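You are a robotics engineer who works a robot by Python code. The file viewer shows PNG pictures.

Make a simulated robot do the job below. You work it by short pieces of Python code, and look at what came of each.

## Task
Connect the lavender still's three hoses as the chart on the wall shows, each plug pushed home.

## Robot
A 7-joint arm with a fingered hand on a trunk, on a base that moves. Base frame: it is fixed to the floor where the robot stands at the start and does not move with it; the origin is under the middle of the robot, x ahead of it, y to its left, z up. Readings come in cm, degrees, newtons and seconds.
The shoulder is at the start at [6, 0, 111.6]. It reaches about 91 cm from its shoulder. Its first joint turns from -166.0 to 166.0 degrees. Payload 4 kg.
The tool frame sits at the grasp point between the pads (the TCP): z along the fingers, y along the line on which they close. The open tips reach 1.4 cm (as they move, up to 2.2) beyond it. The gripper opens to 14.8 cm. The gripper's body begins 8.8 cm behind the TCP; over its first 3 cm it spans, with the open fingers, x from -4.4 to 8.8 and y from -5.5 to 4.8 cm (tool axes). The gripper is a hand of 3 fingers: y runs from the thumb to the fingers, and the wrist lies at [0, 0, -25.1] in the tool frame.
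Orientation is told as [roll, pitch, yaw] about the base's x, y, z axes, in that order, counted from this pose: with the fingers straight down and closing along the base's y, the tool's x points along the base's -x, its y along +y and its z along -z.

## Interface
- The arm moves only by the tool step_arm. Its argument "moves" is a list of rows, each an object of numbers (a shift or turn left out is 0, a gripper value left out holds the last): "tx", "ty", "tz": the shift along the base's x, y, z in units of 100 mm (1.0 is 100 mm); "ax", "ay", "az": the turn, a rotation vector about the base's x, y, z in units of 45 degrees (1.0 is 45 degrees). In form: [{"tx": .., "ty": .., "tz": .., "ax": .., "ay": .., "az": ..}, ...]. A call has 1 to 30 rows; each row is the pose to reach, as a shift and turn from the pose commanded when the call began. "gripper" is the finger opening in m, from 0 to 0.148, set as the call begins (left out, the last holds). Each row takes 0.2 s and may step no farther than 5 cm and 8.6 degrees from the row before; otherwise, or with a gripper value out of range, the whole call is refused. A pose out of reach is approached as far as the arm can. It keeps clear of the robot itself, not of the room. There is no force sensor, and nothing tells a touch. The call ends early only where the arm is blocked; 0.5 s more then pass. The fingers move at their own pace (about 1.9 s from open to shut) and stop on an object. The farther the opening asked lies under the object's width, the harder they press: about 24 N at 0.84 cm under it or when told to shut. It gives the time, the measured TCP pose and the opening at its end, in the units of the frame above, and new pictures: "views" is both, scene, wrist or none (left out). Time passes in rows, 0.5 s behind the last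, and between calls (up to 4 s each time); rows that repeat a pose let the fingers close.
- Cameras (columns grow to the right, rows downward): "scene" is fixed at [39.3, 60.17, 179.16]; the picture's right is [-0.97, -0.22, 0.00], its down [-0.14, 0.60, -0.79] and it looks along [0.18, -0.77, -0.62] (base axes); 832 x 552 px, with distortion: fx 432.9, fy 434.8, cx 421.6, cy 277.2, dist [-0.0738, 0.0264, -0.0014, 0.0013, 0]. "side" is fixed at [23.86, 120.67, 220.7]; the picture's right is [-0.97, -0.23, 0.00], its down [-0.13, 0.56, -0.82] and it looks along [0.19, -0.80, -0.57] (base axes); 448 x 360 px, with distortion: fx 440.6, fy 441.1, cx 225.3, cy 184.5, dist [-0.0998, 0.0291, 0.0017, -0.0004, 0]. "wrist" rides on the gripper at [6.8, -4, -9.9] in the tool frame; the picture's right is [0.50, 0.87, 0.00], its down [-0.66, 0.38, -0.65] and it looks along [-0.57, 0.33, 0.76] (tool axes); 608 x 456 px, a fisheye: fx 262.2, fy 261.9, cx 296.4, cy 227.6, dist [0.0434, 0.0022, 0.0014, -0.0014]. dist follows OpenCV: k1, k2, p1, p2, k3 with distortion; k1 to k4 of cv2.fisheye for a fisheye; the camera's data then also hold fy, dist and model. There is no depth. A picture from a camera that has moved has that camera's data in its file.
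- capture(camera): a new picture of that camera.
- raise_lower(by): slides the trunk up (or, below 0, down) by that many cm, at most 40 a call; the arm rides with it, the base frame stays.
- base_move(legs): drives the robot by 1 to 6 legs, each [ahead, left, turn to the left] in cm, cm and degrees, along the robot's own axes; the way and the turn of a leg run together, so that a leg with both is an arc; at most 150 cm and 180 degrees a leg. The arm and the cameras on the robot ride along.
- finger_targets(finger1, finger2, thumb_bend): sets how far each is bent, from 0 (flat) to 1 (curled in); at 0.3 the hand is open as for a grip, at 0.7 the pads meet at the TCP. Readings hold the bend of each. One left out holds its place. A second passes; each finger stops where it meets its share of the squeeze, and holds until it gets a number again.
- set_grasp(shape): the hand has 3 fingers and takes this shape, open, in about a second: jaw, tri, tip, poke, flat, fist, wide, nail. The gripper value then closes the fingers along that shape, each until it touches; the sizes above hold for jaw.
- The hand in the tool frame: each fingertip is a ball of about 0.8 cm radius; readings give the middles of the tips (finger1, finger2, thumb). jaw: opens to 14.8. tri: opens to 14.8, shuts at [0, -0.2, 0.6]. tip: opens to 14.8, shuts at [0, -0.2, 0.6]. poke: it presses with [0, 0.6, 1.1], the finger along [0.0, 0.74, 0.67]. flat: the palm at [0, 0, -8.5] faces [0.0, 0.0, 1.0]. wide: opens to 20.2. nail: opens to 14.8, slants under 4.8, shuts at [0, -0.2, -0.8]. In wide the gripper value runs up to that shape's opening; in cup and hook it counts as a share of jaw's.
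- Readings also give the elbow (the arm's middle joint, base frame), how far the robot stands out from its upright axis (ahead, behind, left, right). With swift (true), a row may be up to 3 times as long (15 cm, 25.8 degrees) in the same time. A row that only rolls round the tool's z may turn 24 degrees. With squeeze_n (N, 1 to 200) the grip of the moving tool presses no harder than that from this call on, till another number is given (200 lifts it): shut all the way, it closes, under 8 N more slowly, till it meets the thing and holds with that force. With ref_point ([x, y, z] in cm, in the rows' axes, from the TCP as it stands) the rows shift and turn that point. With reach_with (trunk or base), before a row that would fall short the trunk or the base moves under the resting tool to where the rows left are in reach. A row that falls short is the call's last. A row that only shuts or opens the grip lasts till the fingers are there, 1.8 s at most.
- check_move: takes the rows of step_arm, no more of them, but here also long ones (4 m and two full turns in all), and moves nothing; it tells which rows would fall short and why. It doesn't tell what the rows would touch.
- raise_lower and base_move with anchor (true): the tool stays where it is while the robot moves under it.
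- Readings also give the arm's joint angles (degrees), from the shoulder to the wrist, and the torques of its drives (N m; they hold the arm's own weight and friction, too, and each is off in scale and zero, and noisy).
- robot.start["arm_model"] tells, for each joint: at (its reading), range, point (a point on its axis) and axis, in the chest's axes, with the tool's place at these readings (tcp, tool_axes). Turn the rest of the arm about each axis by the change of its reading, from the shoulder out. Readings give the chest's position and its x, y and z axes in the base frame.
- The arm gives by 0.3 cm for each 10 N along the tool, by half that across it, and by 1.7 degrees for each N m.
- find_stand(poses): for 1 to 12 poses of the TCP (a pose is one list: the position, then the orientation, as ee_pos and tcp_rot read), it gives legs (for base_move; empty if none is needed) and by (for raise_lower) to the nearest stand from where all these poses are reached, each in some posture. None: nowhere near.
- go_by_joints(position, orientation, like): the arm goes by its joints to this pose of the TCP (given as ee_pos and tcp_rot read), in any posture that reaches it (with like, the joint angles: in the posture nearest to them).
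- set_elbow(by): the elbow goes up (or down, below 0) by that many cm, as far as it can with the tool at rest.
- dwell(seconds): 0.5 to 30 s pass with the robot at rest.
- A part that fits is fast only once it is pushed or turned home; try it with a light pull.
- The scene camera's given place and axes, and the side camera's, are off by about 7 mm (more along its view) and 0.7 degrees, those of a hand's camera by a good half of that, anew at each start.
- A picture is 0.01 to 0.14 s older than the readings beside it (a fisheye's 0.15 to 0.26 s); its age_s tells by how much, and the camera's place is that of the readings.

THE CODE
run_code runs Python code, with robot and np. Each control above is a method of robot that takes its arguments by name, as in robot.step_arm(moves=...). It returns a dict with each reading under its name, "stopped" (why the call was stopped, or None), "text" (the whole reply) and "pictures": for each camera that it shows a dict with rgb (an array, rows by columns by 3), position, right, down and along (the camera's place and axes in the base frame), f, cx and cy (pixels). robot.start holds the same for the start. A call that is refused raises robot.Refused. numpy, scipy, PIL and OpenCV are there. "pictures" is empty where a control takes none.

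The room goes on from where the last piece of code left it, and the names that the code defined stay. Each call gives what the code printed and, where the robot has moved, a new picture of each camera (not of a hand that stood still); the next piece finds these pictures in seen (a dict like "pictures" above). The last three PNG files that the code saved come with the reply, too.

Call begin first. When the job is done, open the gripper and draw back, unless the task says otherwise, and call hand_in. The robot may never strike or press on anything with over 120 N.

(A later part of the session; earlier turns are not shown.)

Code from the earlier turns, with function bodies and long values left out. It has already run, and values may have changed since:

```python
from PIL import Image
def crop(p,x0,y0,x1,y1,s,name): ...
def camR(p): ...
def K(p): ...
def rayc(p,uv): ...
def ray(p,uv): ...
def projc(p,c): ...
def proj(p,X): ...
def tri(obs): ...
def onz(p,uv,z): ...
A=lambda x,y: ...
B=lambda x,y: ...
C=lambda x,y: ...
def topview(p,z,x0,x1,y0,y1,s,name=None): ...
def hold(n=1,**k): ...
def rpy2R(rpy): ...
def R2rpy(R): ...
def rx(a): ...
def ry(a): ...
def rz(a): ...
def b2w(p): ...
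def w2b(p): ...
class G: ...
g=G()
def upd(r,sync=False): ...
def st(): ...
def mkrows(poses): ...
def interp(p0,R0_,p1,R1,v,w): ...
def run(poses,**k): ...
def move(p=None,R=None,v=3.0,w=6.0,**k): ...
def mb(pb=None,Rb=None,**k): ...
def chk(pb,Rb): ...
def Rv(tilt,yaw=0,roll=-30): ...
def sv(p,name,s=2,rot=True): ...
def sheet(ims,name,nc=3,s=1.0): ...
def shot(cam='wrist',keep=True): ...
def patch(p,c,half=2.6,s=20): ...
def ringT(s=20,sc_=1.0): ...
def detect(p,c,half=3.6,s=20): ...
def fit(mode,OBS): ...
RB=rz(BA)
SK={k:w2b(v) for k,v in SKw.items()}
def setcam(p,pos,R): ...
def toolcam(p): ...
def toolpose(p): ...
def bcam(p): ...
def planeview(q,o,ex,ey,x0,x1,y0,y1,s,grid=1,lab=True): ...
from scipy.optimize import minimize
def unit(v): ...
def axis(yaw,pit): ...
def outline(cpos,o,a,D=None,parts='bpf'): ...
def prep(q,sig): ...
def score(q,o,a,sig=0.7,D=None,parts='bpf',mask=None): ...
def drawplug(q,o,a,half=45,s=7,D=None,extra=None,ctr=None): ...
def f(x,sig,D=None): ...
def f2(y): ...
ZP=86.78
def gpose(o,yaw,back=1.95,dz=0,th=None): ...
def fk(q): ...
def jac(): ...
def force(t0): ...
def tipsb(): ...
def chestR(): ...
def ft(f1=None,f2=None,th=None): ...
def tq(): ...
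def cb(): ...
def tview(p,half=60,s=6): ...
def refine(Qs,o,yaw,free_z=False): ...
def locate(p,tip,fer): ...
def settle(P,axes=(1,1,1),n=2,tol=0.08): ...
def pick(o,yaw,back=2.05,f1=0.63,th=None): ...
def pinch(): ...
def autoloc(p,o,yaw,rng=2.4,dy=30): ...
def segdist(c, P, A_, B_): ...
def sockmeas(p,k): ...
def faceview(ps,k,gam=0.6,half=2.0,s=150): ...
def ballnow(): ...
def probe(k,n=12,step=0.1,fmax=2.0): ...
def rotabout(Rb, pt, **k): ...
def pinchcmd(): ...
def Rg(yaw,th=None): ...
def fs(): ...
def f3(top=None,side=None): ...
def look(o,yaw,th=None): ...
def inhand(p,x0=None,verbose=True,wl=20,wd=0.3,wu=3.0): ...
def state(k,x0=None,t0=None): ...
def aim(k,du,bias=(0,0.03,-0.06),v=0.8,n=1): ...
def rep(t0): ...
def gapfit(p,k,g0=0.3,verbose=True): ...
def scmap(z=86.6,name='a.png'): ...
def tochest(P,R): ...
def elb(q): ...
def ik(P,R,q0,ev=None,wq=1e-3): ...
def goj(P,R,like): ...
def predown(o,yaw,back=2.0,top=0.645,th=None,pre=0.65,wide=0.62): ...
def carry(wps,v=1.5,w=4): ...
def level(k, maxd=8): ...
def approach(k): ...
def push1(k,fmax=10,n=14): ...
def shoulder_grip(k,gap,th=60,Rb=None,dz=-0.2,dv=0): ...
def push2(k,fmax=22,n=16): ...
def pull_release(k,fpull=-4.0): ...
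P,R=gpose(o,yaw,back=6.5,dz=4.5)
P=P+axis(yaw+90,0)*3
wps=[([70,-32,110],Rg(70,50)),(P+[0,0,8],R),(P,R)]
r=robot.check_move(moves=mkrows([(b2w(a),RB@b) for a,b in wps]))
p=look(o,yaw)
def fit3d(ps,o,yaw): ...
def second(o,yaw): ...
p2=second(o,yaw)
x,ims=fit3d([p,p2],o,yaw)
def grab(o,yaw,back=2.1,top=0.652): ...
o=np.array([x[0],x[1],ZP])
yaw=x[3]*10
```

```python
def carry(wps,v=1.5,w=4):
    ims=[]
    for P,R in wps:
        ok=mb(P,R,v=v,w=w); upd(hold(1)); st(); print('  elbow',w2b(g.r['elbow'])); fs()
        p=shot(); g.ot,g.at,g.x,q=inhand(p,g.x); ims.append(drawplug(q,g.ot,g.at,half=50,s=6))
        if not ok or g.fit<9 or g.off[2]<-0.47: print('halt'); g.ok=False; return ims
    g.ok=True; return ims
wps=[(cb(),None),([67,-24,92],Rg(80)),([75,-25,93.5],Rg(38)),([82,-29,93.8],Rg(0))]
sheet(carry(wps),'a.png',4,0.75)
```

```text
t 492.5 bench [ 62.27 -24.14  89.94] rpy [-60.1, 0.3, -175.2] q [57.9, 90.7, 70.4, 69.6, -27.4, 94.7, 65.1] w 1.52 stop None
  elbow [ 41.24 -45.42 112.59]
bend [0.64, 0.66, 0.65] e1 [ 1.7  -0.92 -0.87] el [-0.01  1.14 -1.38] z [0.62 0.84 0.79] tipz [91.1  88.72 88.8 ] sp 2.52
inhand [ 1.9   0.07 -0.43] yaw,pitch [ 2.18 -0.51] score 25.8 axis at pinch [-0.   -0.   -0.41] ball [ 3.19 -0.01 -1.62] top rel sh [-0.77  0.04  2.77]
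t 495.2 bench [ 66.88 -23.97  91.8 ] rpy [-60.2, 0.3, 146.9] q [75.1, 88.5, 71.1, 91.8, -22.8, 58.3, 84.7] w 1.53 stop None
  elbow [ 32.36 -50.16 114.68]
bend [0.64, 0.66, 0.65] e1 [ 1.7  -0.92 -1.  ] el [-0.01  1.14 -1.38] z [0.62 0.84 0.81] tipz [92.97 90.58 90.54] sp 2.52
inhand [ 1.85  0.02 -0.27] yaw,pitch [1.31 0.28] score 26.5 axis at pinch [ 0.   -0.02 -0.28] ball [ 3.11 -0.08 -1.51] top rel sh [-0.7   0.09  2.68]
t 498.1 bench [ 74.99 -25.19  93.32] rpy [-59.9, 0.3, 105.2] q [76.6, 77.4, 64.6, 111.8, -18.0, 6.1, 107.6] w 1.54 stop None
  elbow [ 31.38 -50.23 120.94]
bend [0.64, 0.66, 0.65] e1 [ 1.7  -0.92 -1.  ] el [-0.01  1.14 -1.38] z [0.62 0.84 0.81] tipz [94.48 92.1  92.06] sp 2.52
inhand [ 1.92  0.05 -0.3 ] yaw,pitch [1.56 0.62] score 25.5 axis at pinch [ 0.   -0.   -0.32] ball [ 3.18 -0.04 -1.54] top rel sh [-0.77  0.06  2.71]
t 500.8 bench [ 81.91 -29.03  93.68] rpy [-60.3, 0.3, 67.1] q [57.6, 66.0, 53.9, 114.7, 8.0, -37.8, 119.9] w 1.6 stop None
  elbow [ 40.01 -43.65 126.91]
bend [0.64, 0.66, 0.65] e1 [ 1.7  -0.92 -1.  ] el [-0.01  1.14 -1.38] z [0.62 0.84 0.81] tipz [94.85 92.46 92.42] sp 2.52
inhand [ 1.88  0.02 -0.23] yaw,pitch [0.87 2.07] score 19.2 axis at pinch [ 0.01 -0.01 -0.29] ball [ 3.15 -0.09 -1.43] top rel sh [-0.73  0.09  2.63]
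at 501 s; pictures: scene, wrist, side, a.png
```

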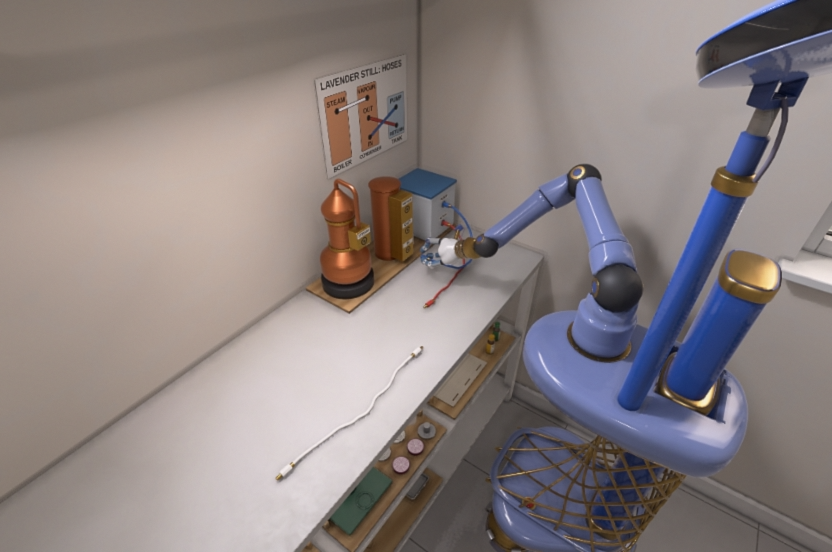

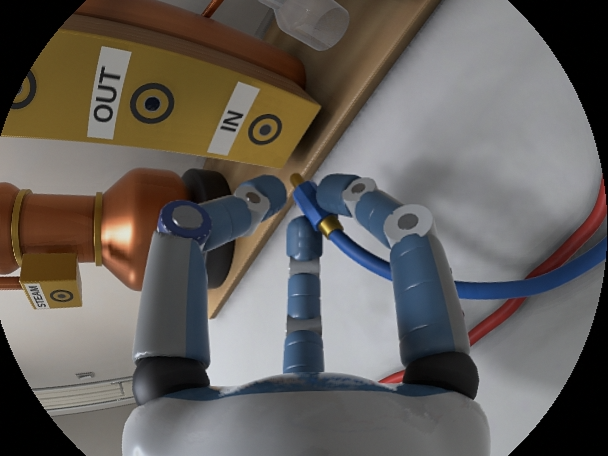

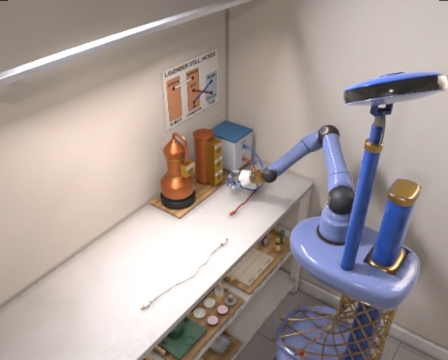

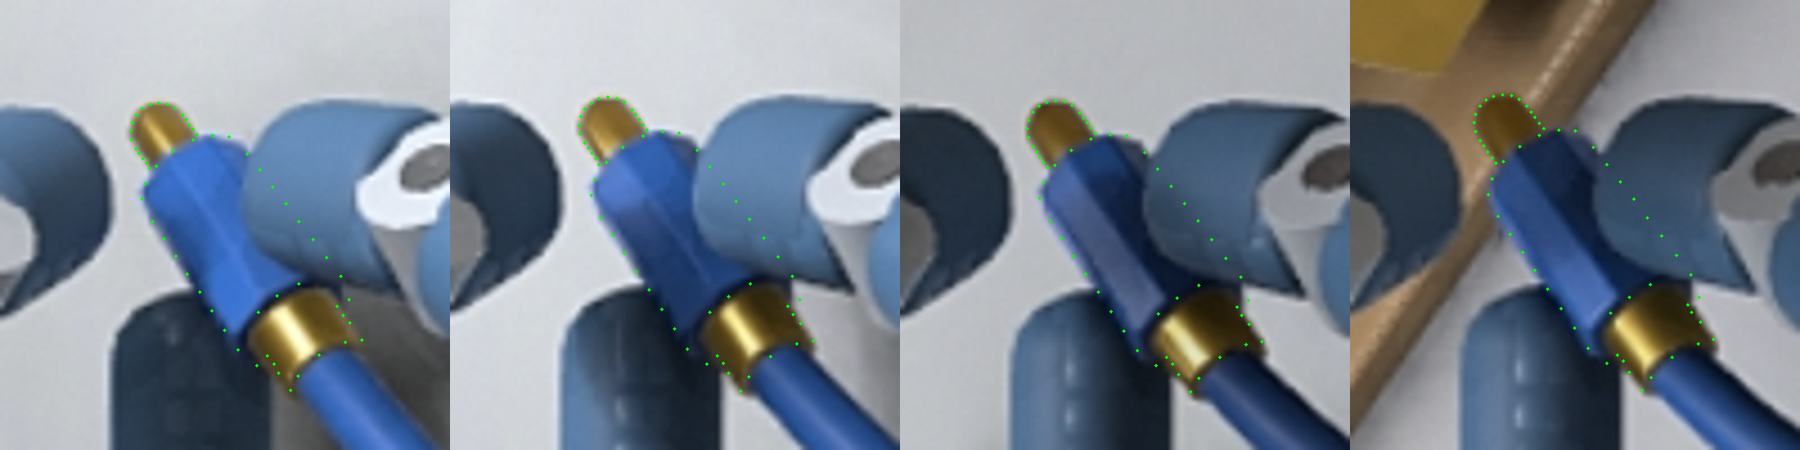

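```python
ims=approach('in'); sheet(ims,'a.png',3)
if abs(g.c[1]-SK['in'][1])<0.2 and abs(g.c[2]-SK['in'][2])<0.2:
    ims=push1('in',fmax=9); sheet(ims,'b.png',4); upd(hold(1)); Image.fromarray(gapfit(shot(),'in')).save('c.png')
```

```text
level by [ 0.    2.07 -0.87]
ball [-5.06  0.4  -0.19] sh -6.09 yaw 0.4 pit -0.5 pinch [-7.97  0.4   0.13] sp 2.52 topu -6.73 fw 1.89 off [-0.02 -0.29] fit 18 F 
(np.float32(0.9785887), array([ 90.27, -29.62,  92.52]))
ball [-2.2  -0.06 -0.14] sh -3.23 yaw -0.4 pit 0.4 pinch [-5.12 -0.04  0.15] sp 2.52 topu -3.88 fw 1.90 off [-0.   -0.31] fit 18 F 
(np.float32(0.92777157), array([ 90.27, -29.54,  92.63]))
ball [-1.08  0.12 -0.01] sh -2.11 yaw -0.3 pit 0.5 pinch [-4.    0.14  0.28] sp 2.52 topu -2.76 fw 1.90 off [ 0.   -0.32] fit 18 F 
cmd [ 86.62 -29.23  94.12] pinch [-3.48  0.15  0.32] topu -2.24 F [-0.22 -0.03  0.45] sp 2.52 e1 [-1.   -0.92] el [-1.38  1.14] z [0.81 0.84]
cmd [ 86.82 -29.23  94.12] pinch [-3.34  0.1   0.29] topu -2.10 F [ 0.44 -0.04 -0.37] sp 2.52 e1 [-1.   -0.92] el [-1.38  1.14] z [0.81 0.84]
cmd [ 87.02 -29.23  94.12] pinch [-3.26 -0.11  0.29] topu -2.02 F [ 0.16 -0.09 -0.21] sp 2.52 e1 [-1.   -0.92] el [-1.38  1.14] z [0.81 0.84]
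cmd [ 87.22 -29.23  94.12] pinch [-2.98  0.03  0.33] topu -1.74 F [-1.82 -0.38  1.66] sp 2.52 e1 [-1.   -0.92] el [-1.38  1.14] z [0.81 0.84]
cmd [ 87.42 -29.23  94.12] pinch [-2.86  0.03  0.23] topu -1.64 F [ 2.93 -0.26  0.02] sp 2.57 e1 [-0.99 -0.92] el [-1.43  1.14] z [0.86 0.84]
cmd [ 87.62 -29.23  94.14] pinch [-2.81 -0.04  0.22] topu -1.54 F [ 2.33 -0.13  0.99] sp 2.50 e1 [-0.99 -1.03] el [-1.43  1.07] z [0.86 0.8 ]
cmd [ 87.82 -29.23  94.16] pinch [-2.53 -0.04  0.18] topu -1.27 F [ 5.94  0.17 -1.48] sp 2.50 e1 [-1.09 -0.99] el [-1.48  1.02] z [0.93 0.81]
cmd [ 88.02 -29.23  94.18] pinch [-2.39  0.01  0.28] topu -1.14 F [5.23 0.16 0.38] sp 2.50 e1 [-1.09 -0.99] el [-1.48  1.02] z [0.93 0.81]
cmd [ 88.22 -29.23  94.2 ] pinch [-2.36 -0.01  0.38] topu -1.10 F [ 7.78 -0.21 -0.24] sp 2.50 e1 [-1.09 -0.99] el [-1.48  1.02] z [0.93 0.81]
cmd [ 88.42 -29.23  94.22] pinch [-2.3  -0.11  0.23] topu -0.90 F [ 7.6  -0.96  0.98] sp 2.51 e1 [-1.19 -1.05] el [-1.48  1.02] z [0.85 0.66]
cmd [ 88.62 -29.23  94.24] pinch [-2.2  -0.08  0.25] topu -0.80 F [12.66  0.04 -0.5 ] sp 2.73 e1 [-1.33 -1.05] el [-1.68  1.02] z [0.96 0.66]
in gap 0.40 yaw,pit [0.79 2.28] ring off [ 0.1  -0.01] n 28 score 16.5
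at 511 s; pictures: scene, wrist, side, a.png, b.png, c.png
```

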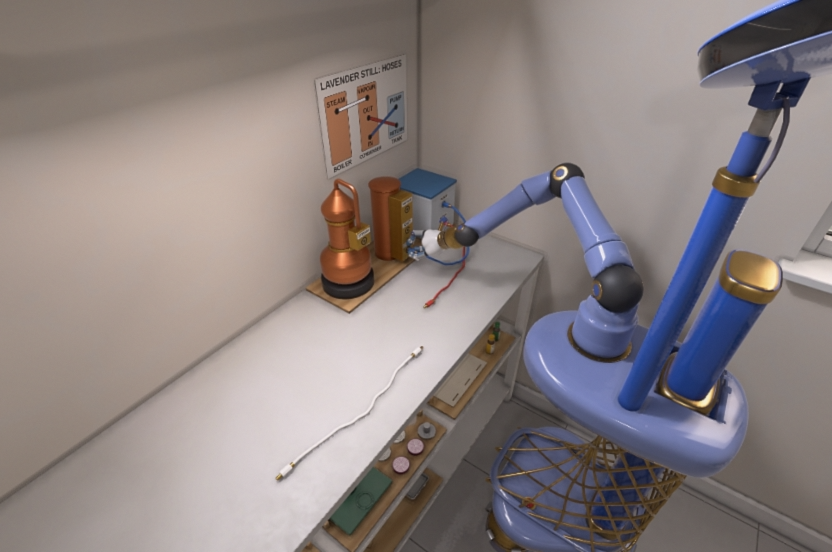

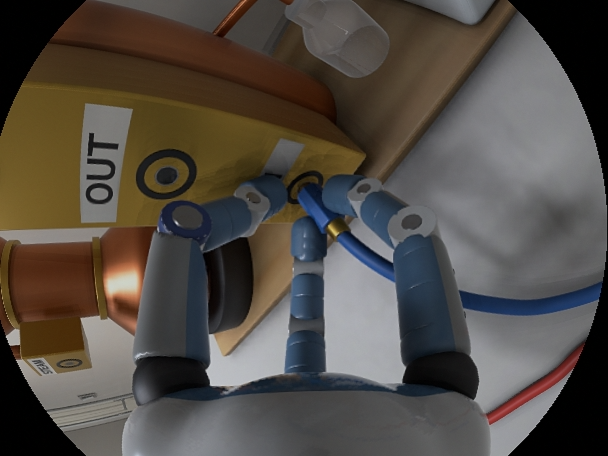

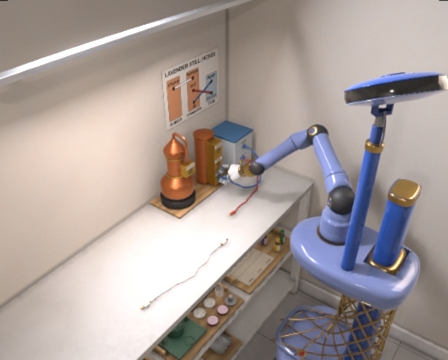

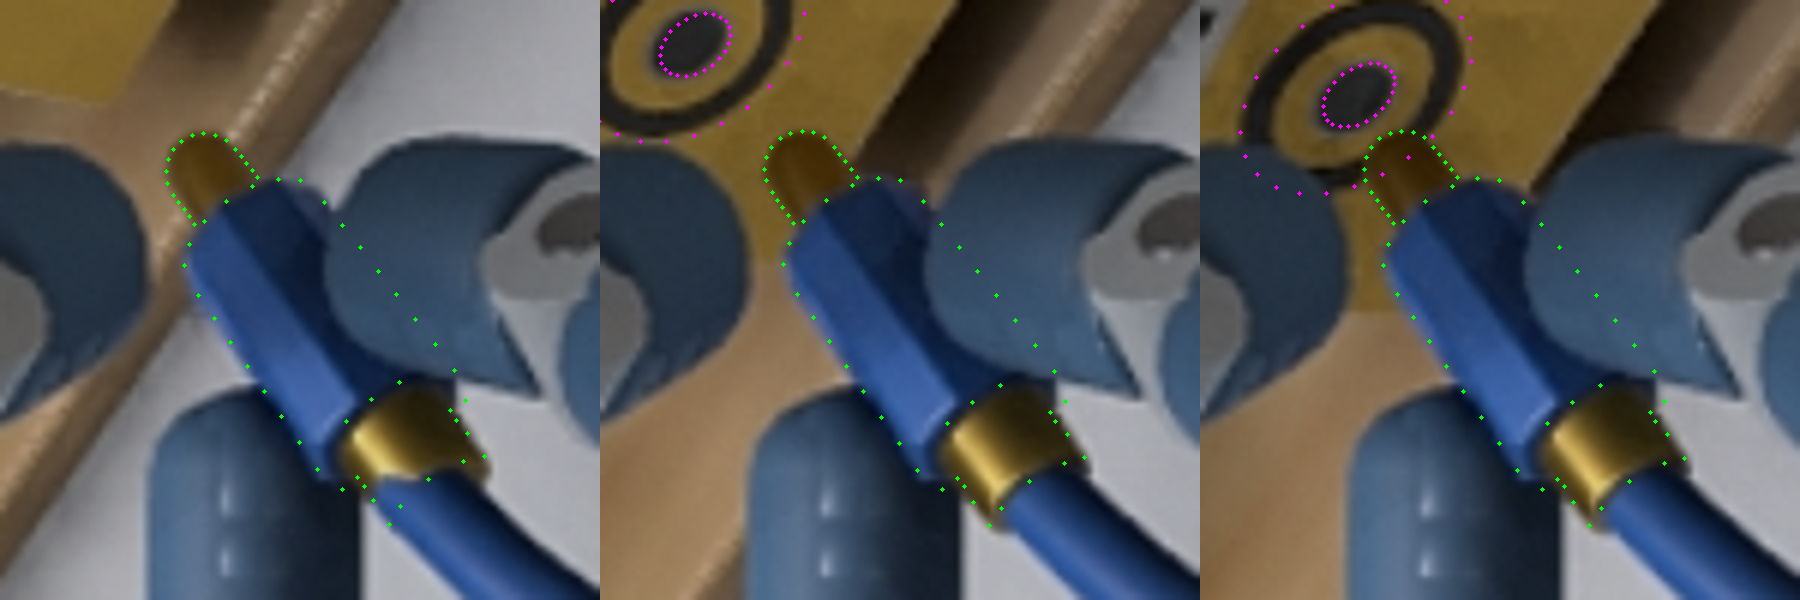

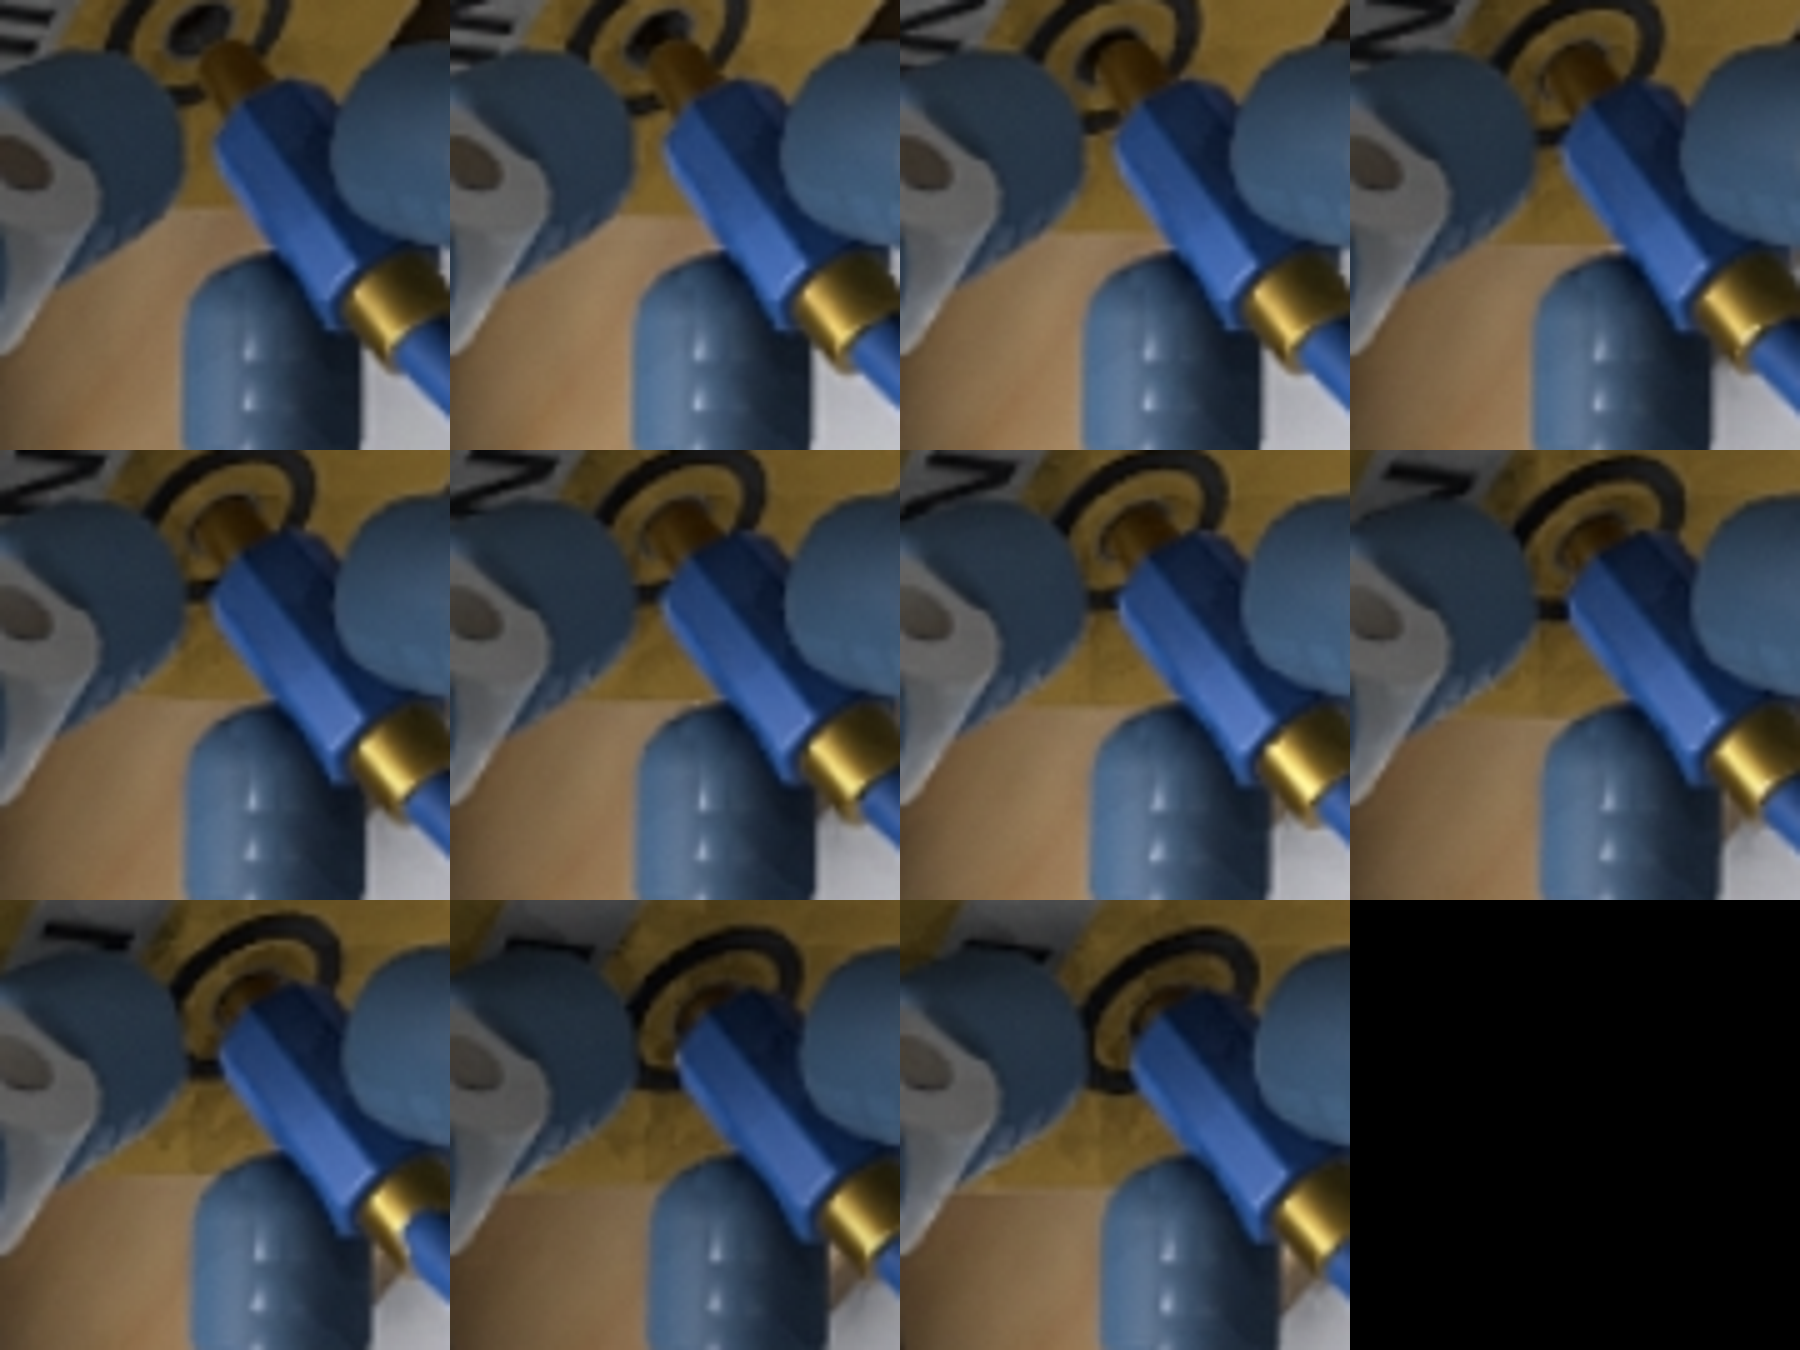

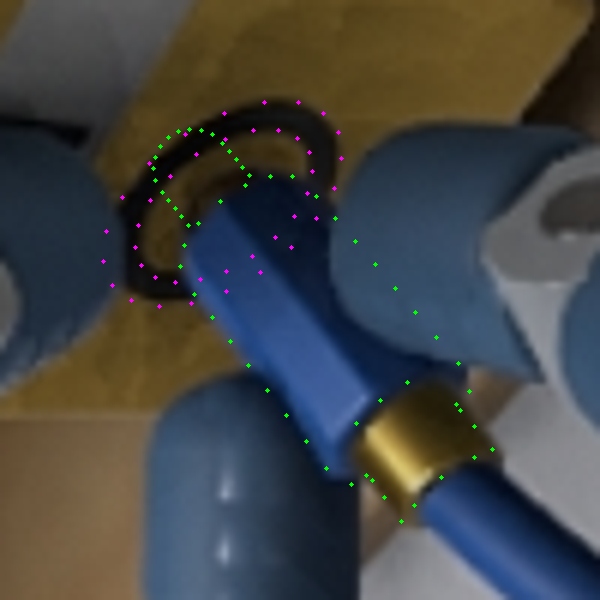

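```python
def regrip(k):
    mb(cb()+[-0.35,0,0]); f3(None,0.62); upd(hold(1)); im=gapfit(shot(),k); return im
ims=[regrip('in')]
if g.gap<0.8:
    shoulder_grip('in',g.gap,dz=-0.2); ims+=push2('in',fmax=20)
sheet(ims,'a.png',5,0.6)
```

```text
in gap 0.47 yaw,pit [-1.89  1.4 ] ring off [0.05 0.03] n 27 score 18.9
bend [0.68, 0.68, 0.65] e1 [ 1.7  -0.38 -0.4 ] el [-0.01  1.   -1.14] z [0.62 0.68 0.67] tipz [94.25 92.43 92.42] sp 2.14
cmd [ 86.33 -29.53  93.27] pinch [-3.9  -0.03 -0.07] topu -2.81 F [ 2.96 -0.32  1.  ] sp 2.02 e1 [-0.63 -0.48] el [-0.93  1.08] z [0.68 0.66]
in gap 0.37 yaw,pit [0.47 1.52] ring off [0.1 0. ] n 33 score 18.8
cmd [ 86.53 -29.53  93.27] pinch [-3.89  0.03 -0.14] topu -2.77 F [5.09 0.32 1.38] sp 2.13 e1 [-0.63 -0.64] el [-0.93  1.2 ] z [0.68 0.69]
in gap 0.35 yaw,pit [0.9  0.88] ring off [ 0.1 -0. ] n 33 score 17.7
cmd [ 86.73 -29.53  93.27] pinch [-3.8   0.08 -0.15] topu -2.67 F [ 8.72 -0.07  0.47] sp 2.05 e1 [-0.72 -0.64] el [-0.85  1.2 ] z [0.71 0.69]
in gap 0.38 yaw,pit [0.69 2.2 ] ring off [ 0.14 -0.02] n 32 score 17.7
cmd [ 86.93 -29.53  93.27] pinch [-3.64 -0.05 -0.22] topu -2.50 F [9.68 0.02 0.6 ] sp 2.18 e1 [-0.69 -0.72] el [-1.06  1.12] z [0.74 0.69]
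in gap 0.36 yaw,pit [1.34 2.44] ring off [0.09 0.05] n 31 score 18.1
cmd [ 87.13 -29.53  93.27] pinch [-3.39 -0.1  -0.31] topu -2.21 F [7.68 0.43 0.24] sp 2.35 e1 [-0.69 -0.88] el [-1.06  1.28] z [0.74 0.68]
in gap 0.28 yaw,pit [1.21 2.12] ring off [-0.17  0.22] n 28 score 16.7
cmd [ 87.33 -29.53  93.27] pinch [-3.49  0.1  -0.29] topu -2.26 F [10.6  -0.96  2.93] sp 2.26 e1 [-0.77 -0.88] el [-0.98  1.28] z [0.68 0.68]
in gap 0.35 yaw,pit [-1.12  1.  ] ring off [ 0.17 -0.1 ] n 30 score 19.2
cmd [ 87.53 -29.53  93.27] pinch [-3.07 -0.03  0.06] topu -2.10 F [15.43 -0.34  3.22] sp 2.20 e1 [-0.34 -0.36] el [-1.11  1.09] z [0.67 0.7 ]
in gap 0.08 yaw,pit [ 0.82 -0.85] ring off [0.11 0.12] n 29 score 17.9
cmd [ 87.73 -29.53  93.27] pinch [-3.03 -0.09 -0.02] topu -1.99 F [18.55 -0.4   4.6 ] sp 2.15 e1 [-0.34 -0.47] el [-1.11  1.04] z [0.67 0.62]
in gap -0.02 yaw,pit [ 2.03 -0.11] ring off [0.09 0.05] n 28 score 16.7
cmd [ 87.93 -29.53  93.27] pinch [-2.93  0.06 -0.08] topu -1.78 F [15.35 -1.19  1.69] sp 2.14 e1 [-0.56 -0.77] el [-1.04  1.09] z [0.69 0.65]
in gap -0.05 yaw,pit [ 0.41 -0.04] ring off [0.1  0.33] n 27 score 15.9
cmd [ 88.13 -29.53  93.27] pinch [-2.96  0.03 -0.17] topu -1.68 F [19.63 -0.9   0.78] sp 2.22 e1 [-0.76 -0.88] el [-0.97  1.25] z [0.58 0.64]
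in gap -0.03 yaw,pit [-0.64  1.71] ring off [0.11 0.  ] n 25 score 19.5
cmd [ 88.33 -29.53  93.27] pinch [-2.92  0.   -0.14] topu -1.68 F [23.33 -0.08 -0.31] sp 2.15 e1 [-0.76 -0.76] el [-0.97  1.18] z [0.58 0.67]
in gap -0.04 yaw,pit [-0.52  1.47] ring off [0.12 0.06] n 25 score 20.2
at 524 s; pictures: scene, wrist, side, a.png
```

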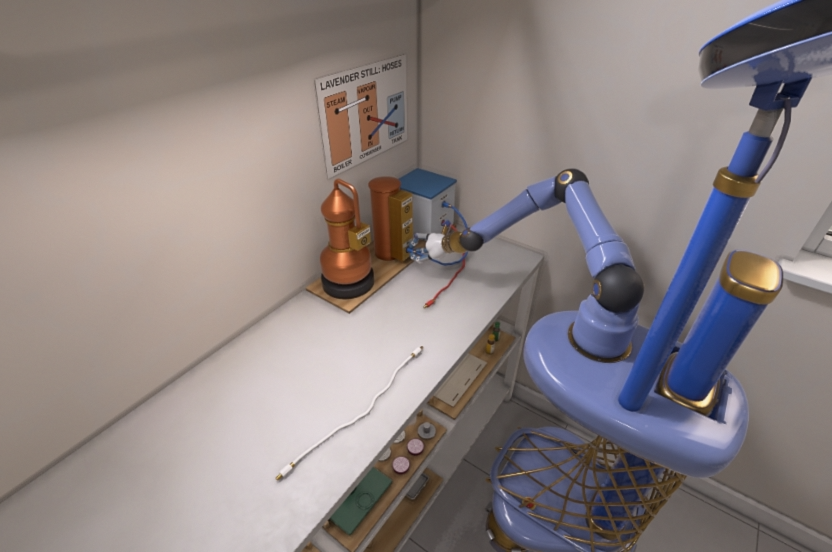

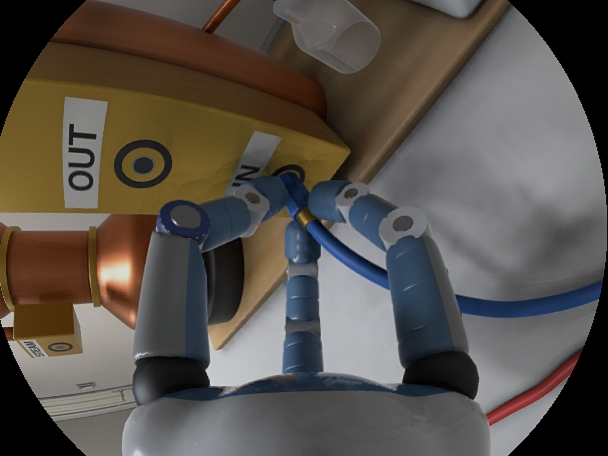

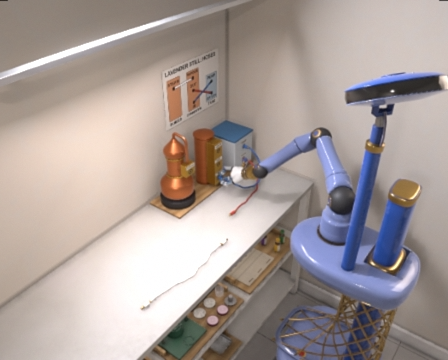

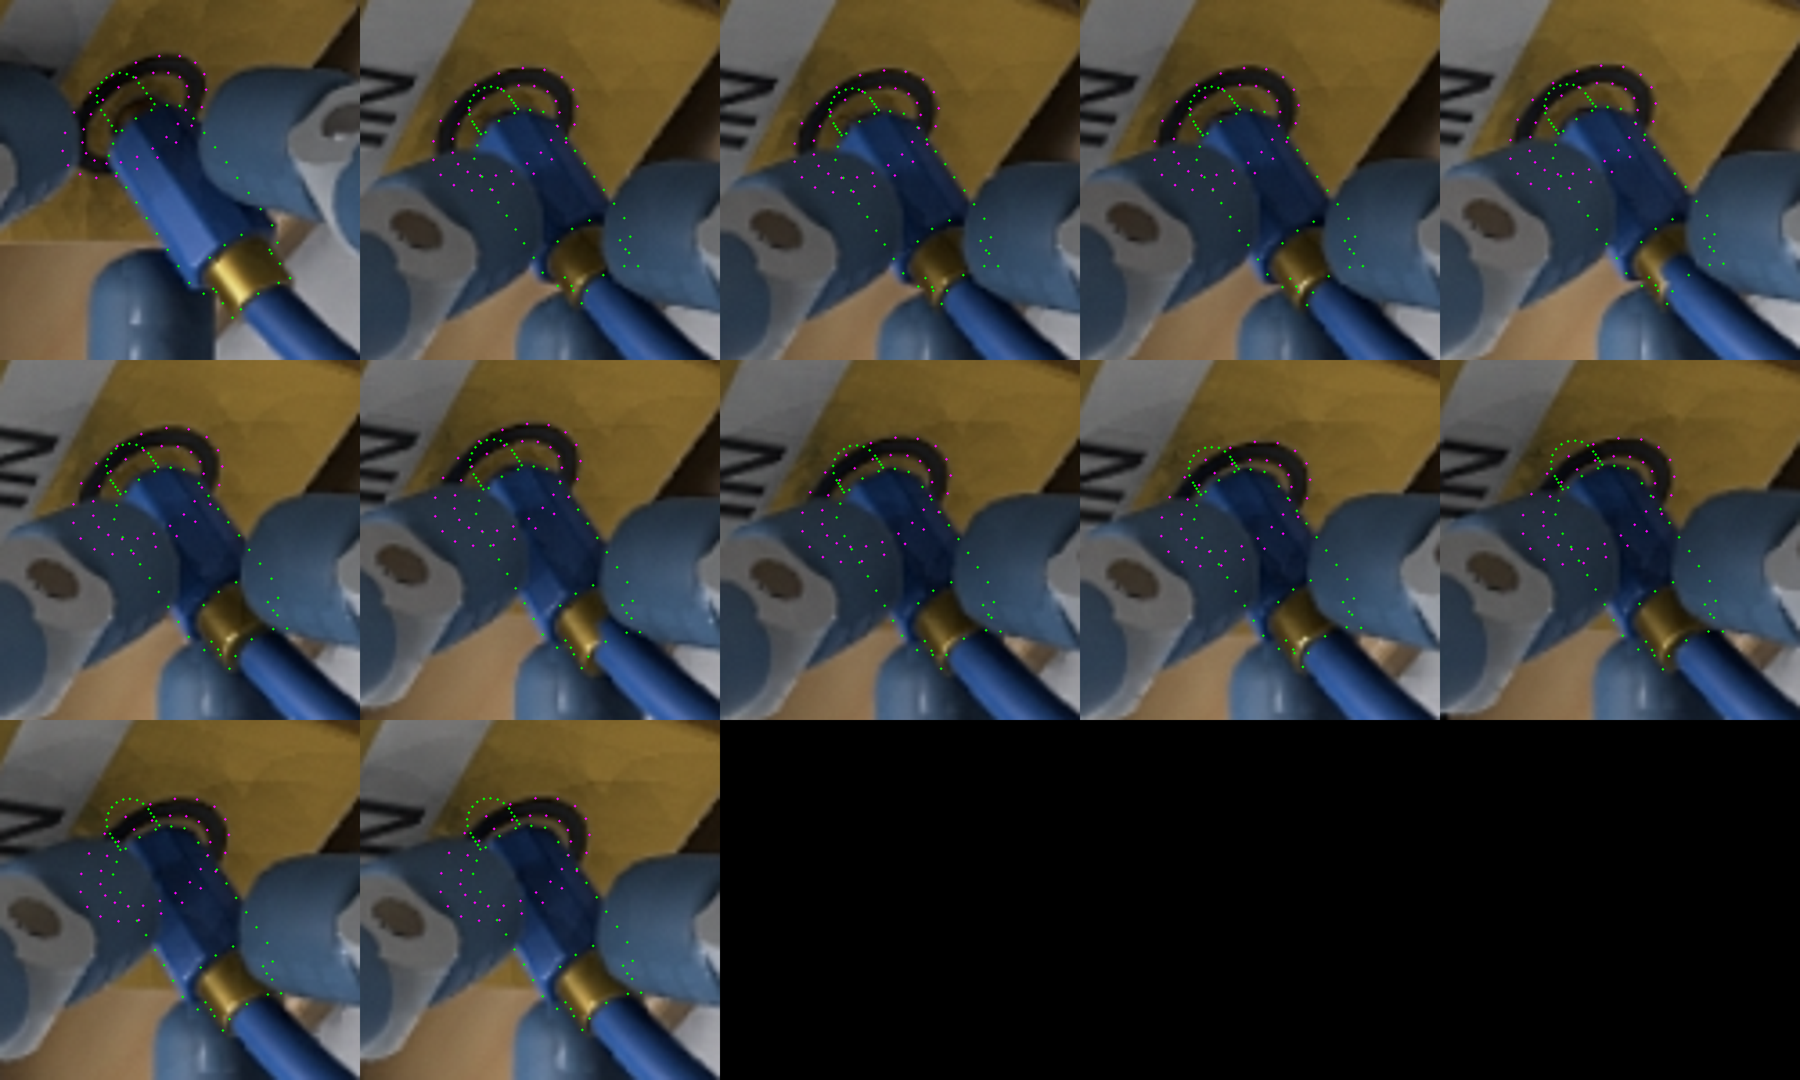

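```python
sheet(pull_release('in'),'a.png',3)
mb(cb()+[-1,0,3.5],v=1); mb([77,-24,104],Rg(30,55)); st(); print(w2b(g.r['elbow']))
o=np.array([71.5,-14.3,ZP]); yaw=90
P,R=gpose(o,yaw,back=6.5,dz=4.5); P=P+axis(yaw+90,0)*3
mb(P+[0,0,6],R); st(); print(w2b(g.r['elbow']))
p=look(o,yaw); st(); print(w2b(g.r['elbow']))
o,yaw=autoloc(p,o,yaw,1.5,20); Image.fromarray(drawplug(bcam(p),o,axis(yaw,0),half=50,s=6)).save('b.png')
```

```text
pull [-5.46 -2.72  3.04] 3
in gap -0.03 yaw,pit [0.64 0.11] ring off [0.06 0.04] n 28 score 16.5
bend [0.62, 0.62, 0.65] e1 [ 1.7  -1.16 -0.99] el [-0.01  1.97 -2.13] z [0.62 0.55 0.66] tipz [94.31 91.86 91.97] sp 4.10
in gap -0.04 yaw,pit [1.23 0.82] ring off [0.13 0.05] n 36 score 15.7
t 532.3 bench [ 76.8  -24.28 103.81] rpy [-54.9, 0.4, 97.0] q [71.6, 51.7, 66.0, 115.2, 5.2, 3.7, 112.6] w 1.98 stop None
[ 32.17 -43.63 134.92]
t 534.8 bench [ 68.21 -21.12  98.07] rpy [-60.1, 0.3, 157.1] q [65.4, 78.5, 69.0, 85.5, -11.2, 67.2, 79.4] w 1.98 stop None
[ 37.46 -47.44 120.52]
t 536.3 bench [ 68.51 -21.04  92.14] rpy [-60.1, 0.3, 156.8] q [63.4, 83.8, 65.2, 82.8, -13.4, 65.2, 75.5] w 1.98 stop None
[ 38.47 -47.19 117.  ]
plug [ 71.65 -14.34] 83.43589983431862 score 27.35849924297289
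at 536 s; pictures: scene, wrist, side, a.png, b.png
```

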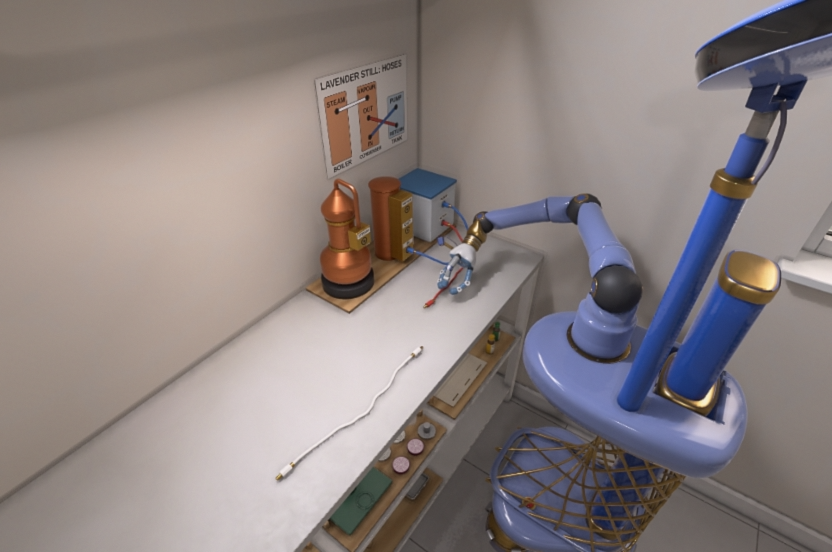

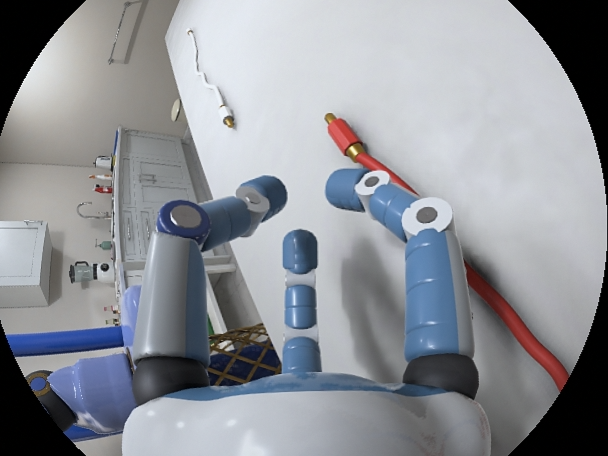

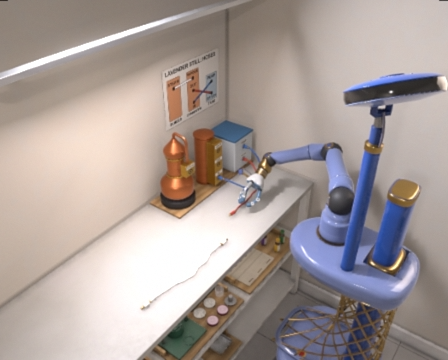

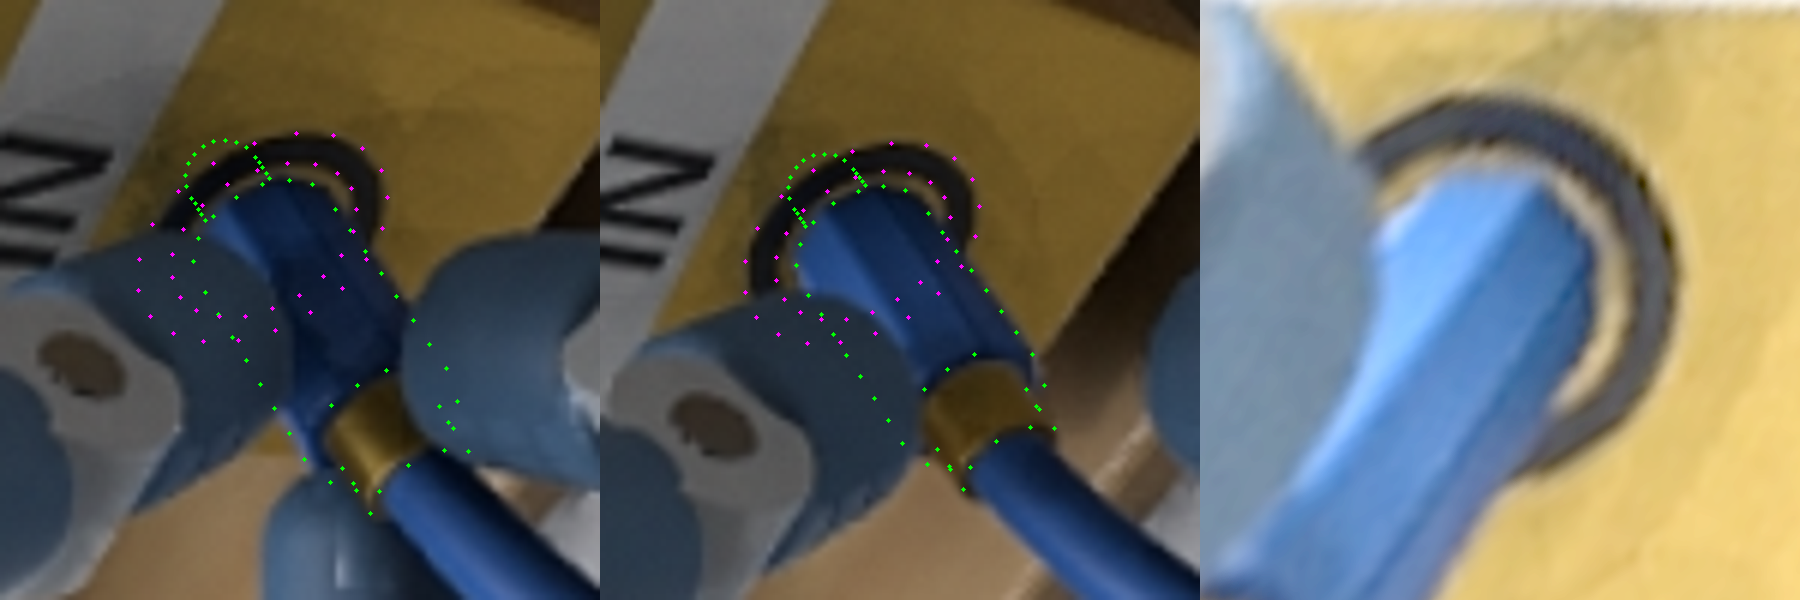

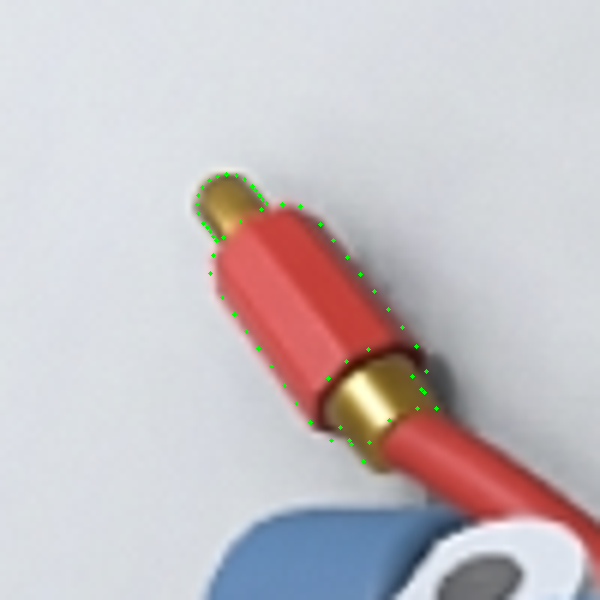

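```python
p2=second(o,yaw); x,ims=fit3d([p,p2],o,yaw)
o=np.array([x[0],x[1],ZP]); yaw=x[3]*10
if abs(x[2]-ZP)<0.25:
    ims+=grab(o,yaw); upd(hold(1)); p=shot(); g.ot,g.at,g.x,q=inhand(p,g.x); ims.append(drawplug(q,g.ot,g.at,half=50,s=6))
sheet(ims,'a.png',3); st()
```

```text
3d [ 71.65 -14.42  86.81] [82.46  2.73] score 24.52471352908148
[[88.42 88.34 88.26 88.18 88.1  88.02 87.94 87.86]
 [87.37 87.27 87.27 87.11 86.88 86.89 87.04 87.09]
 [ 0.35  0.26  0.29  0.32 -0.28  0.54 -1.43 -3.11]]
down 7 [ 71.61 -16.42  87.98] [ 71.28 -16.49  87.99] [ 0.17  0.15 -1.41]
bend [0.65, 0.65, 0.65] e1 [ 1.7  -0.76 -0.75] el [-0.01  1.53 -1.39] z [0.62 0.56 0.59] tipz [89.16 87.04 87.05] sp 2.92
bend [0.65, 0.65, 0.65] e1 [ 1.7  -0.75 -0.78] el [-0.01  1.39 -1.4 ] z [0.62 0.74 0.73] tipz [89.16 86.96 86.96] sp 2.79
[-1.03 -0.99 -0.7 ]
inhand [ 1.88  0.03 -0.13] yaw,pitch [-0.11  0.35] score 20.8 axis at pinch [ 0.    0.04 -0.14] ball [ 3.16  0.03 -1.15] top rel sh [-0.75 -0.04  2.32]
bend [0.66, 0.66, 0.65] e1 [ 1.7  -0.73 -1.08] el [-0.01  1.26 -1.18] z [0.62 0.61 0.62] tipz [91.08 88.97 88.67] sp 2.46
inhand [ 1.62  0.08 -0.01] yaw,pitch [0.58 2.3 ] score 11.2 axis at pinch [ 0.    0.06 -0.07] ball [ 2.73  0.13 -1.06] top rel sh [-0.32 -0.13  2.26]
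inhand [ 1.75 -0.09 -0.15] yaw,pitch [-5.02  0.5 ] score 22.2 axis at pinch [ 0.01  0.07 -0.17] ball [ 2.9  -0.16 -1.23] top rel sh [-0.49  0.06  2.4 ]
t 553.8 bench [ 71.38 -16.63  89.94] rpy [-60.2, 0.3, 149.2] q [60.8, 87.0, 64.8, 86.3, -14.3, 51.7, 80.1] w 1.49 stop None
at 554 s; pictures: scene, wrist, side, a.png
```

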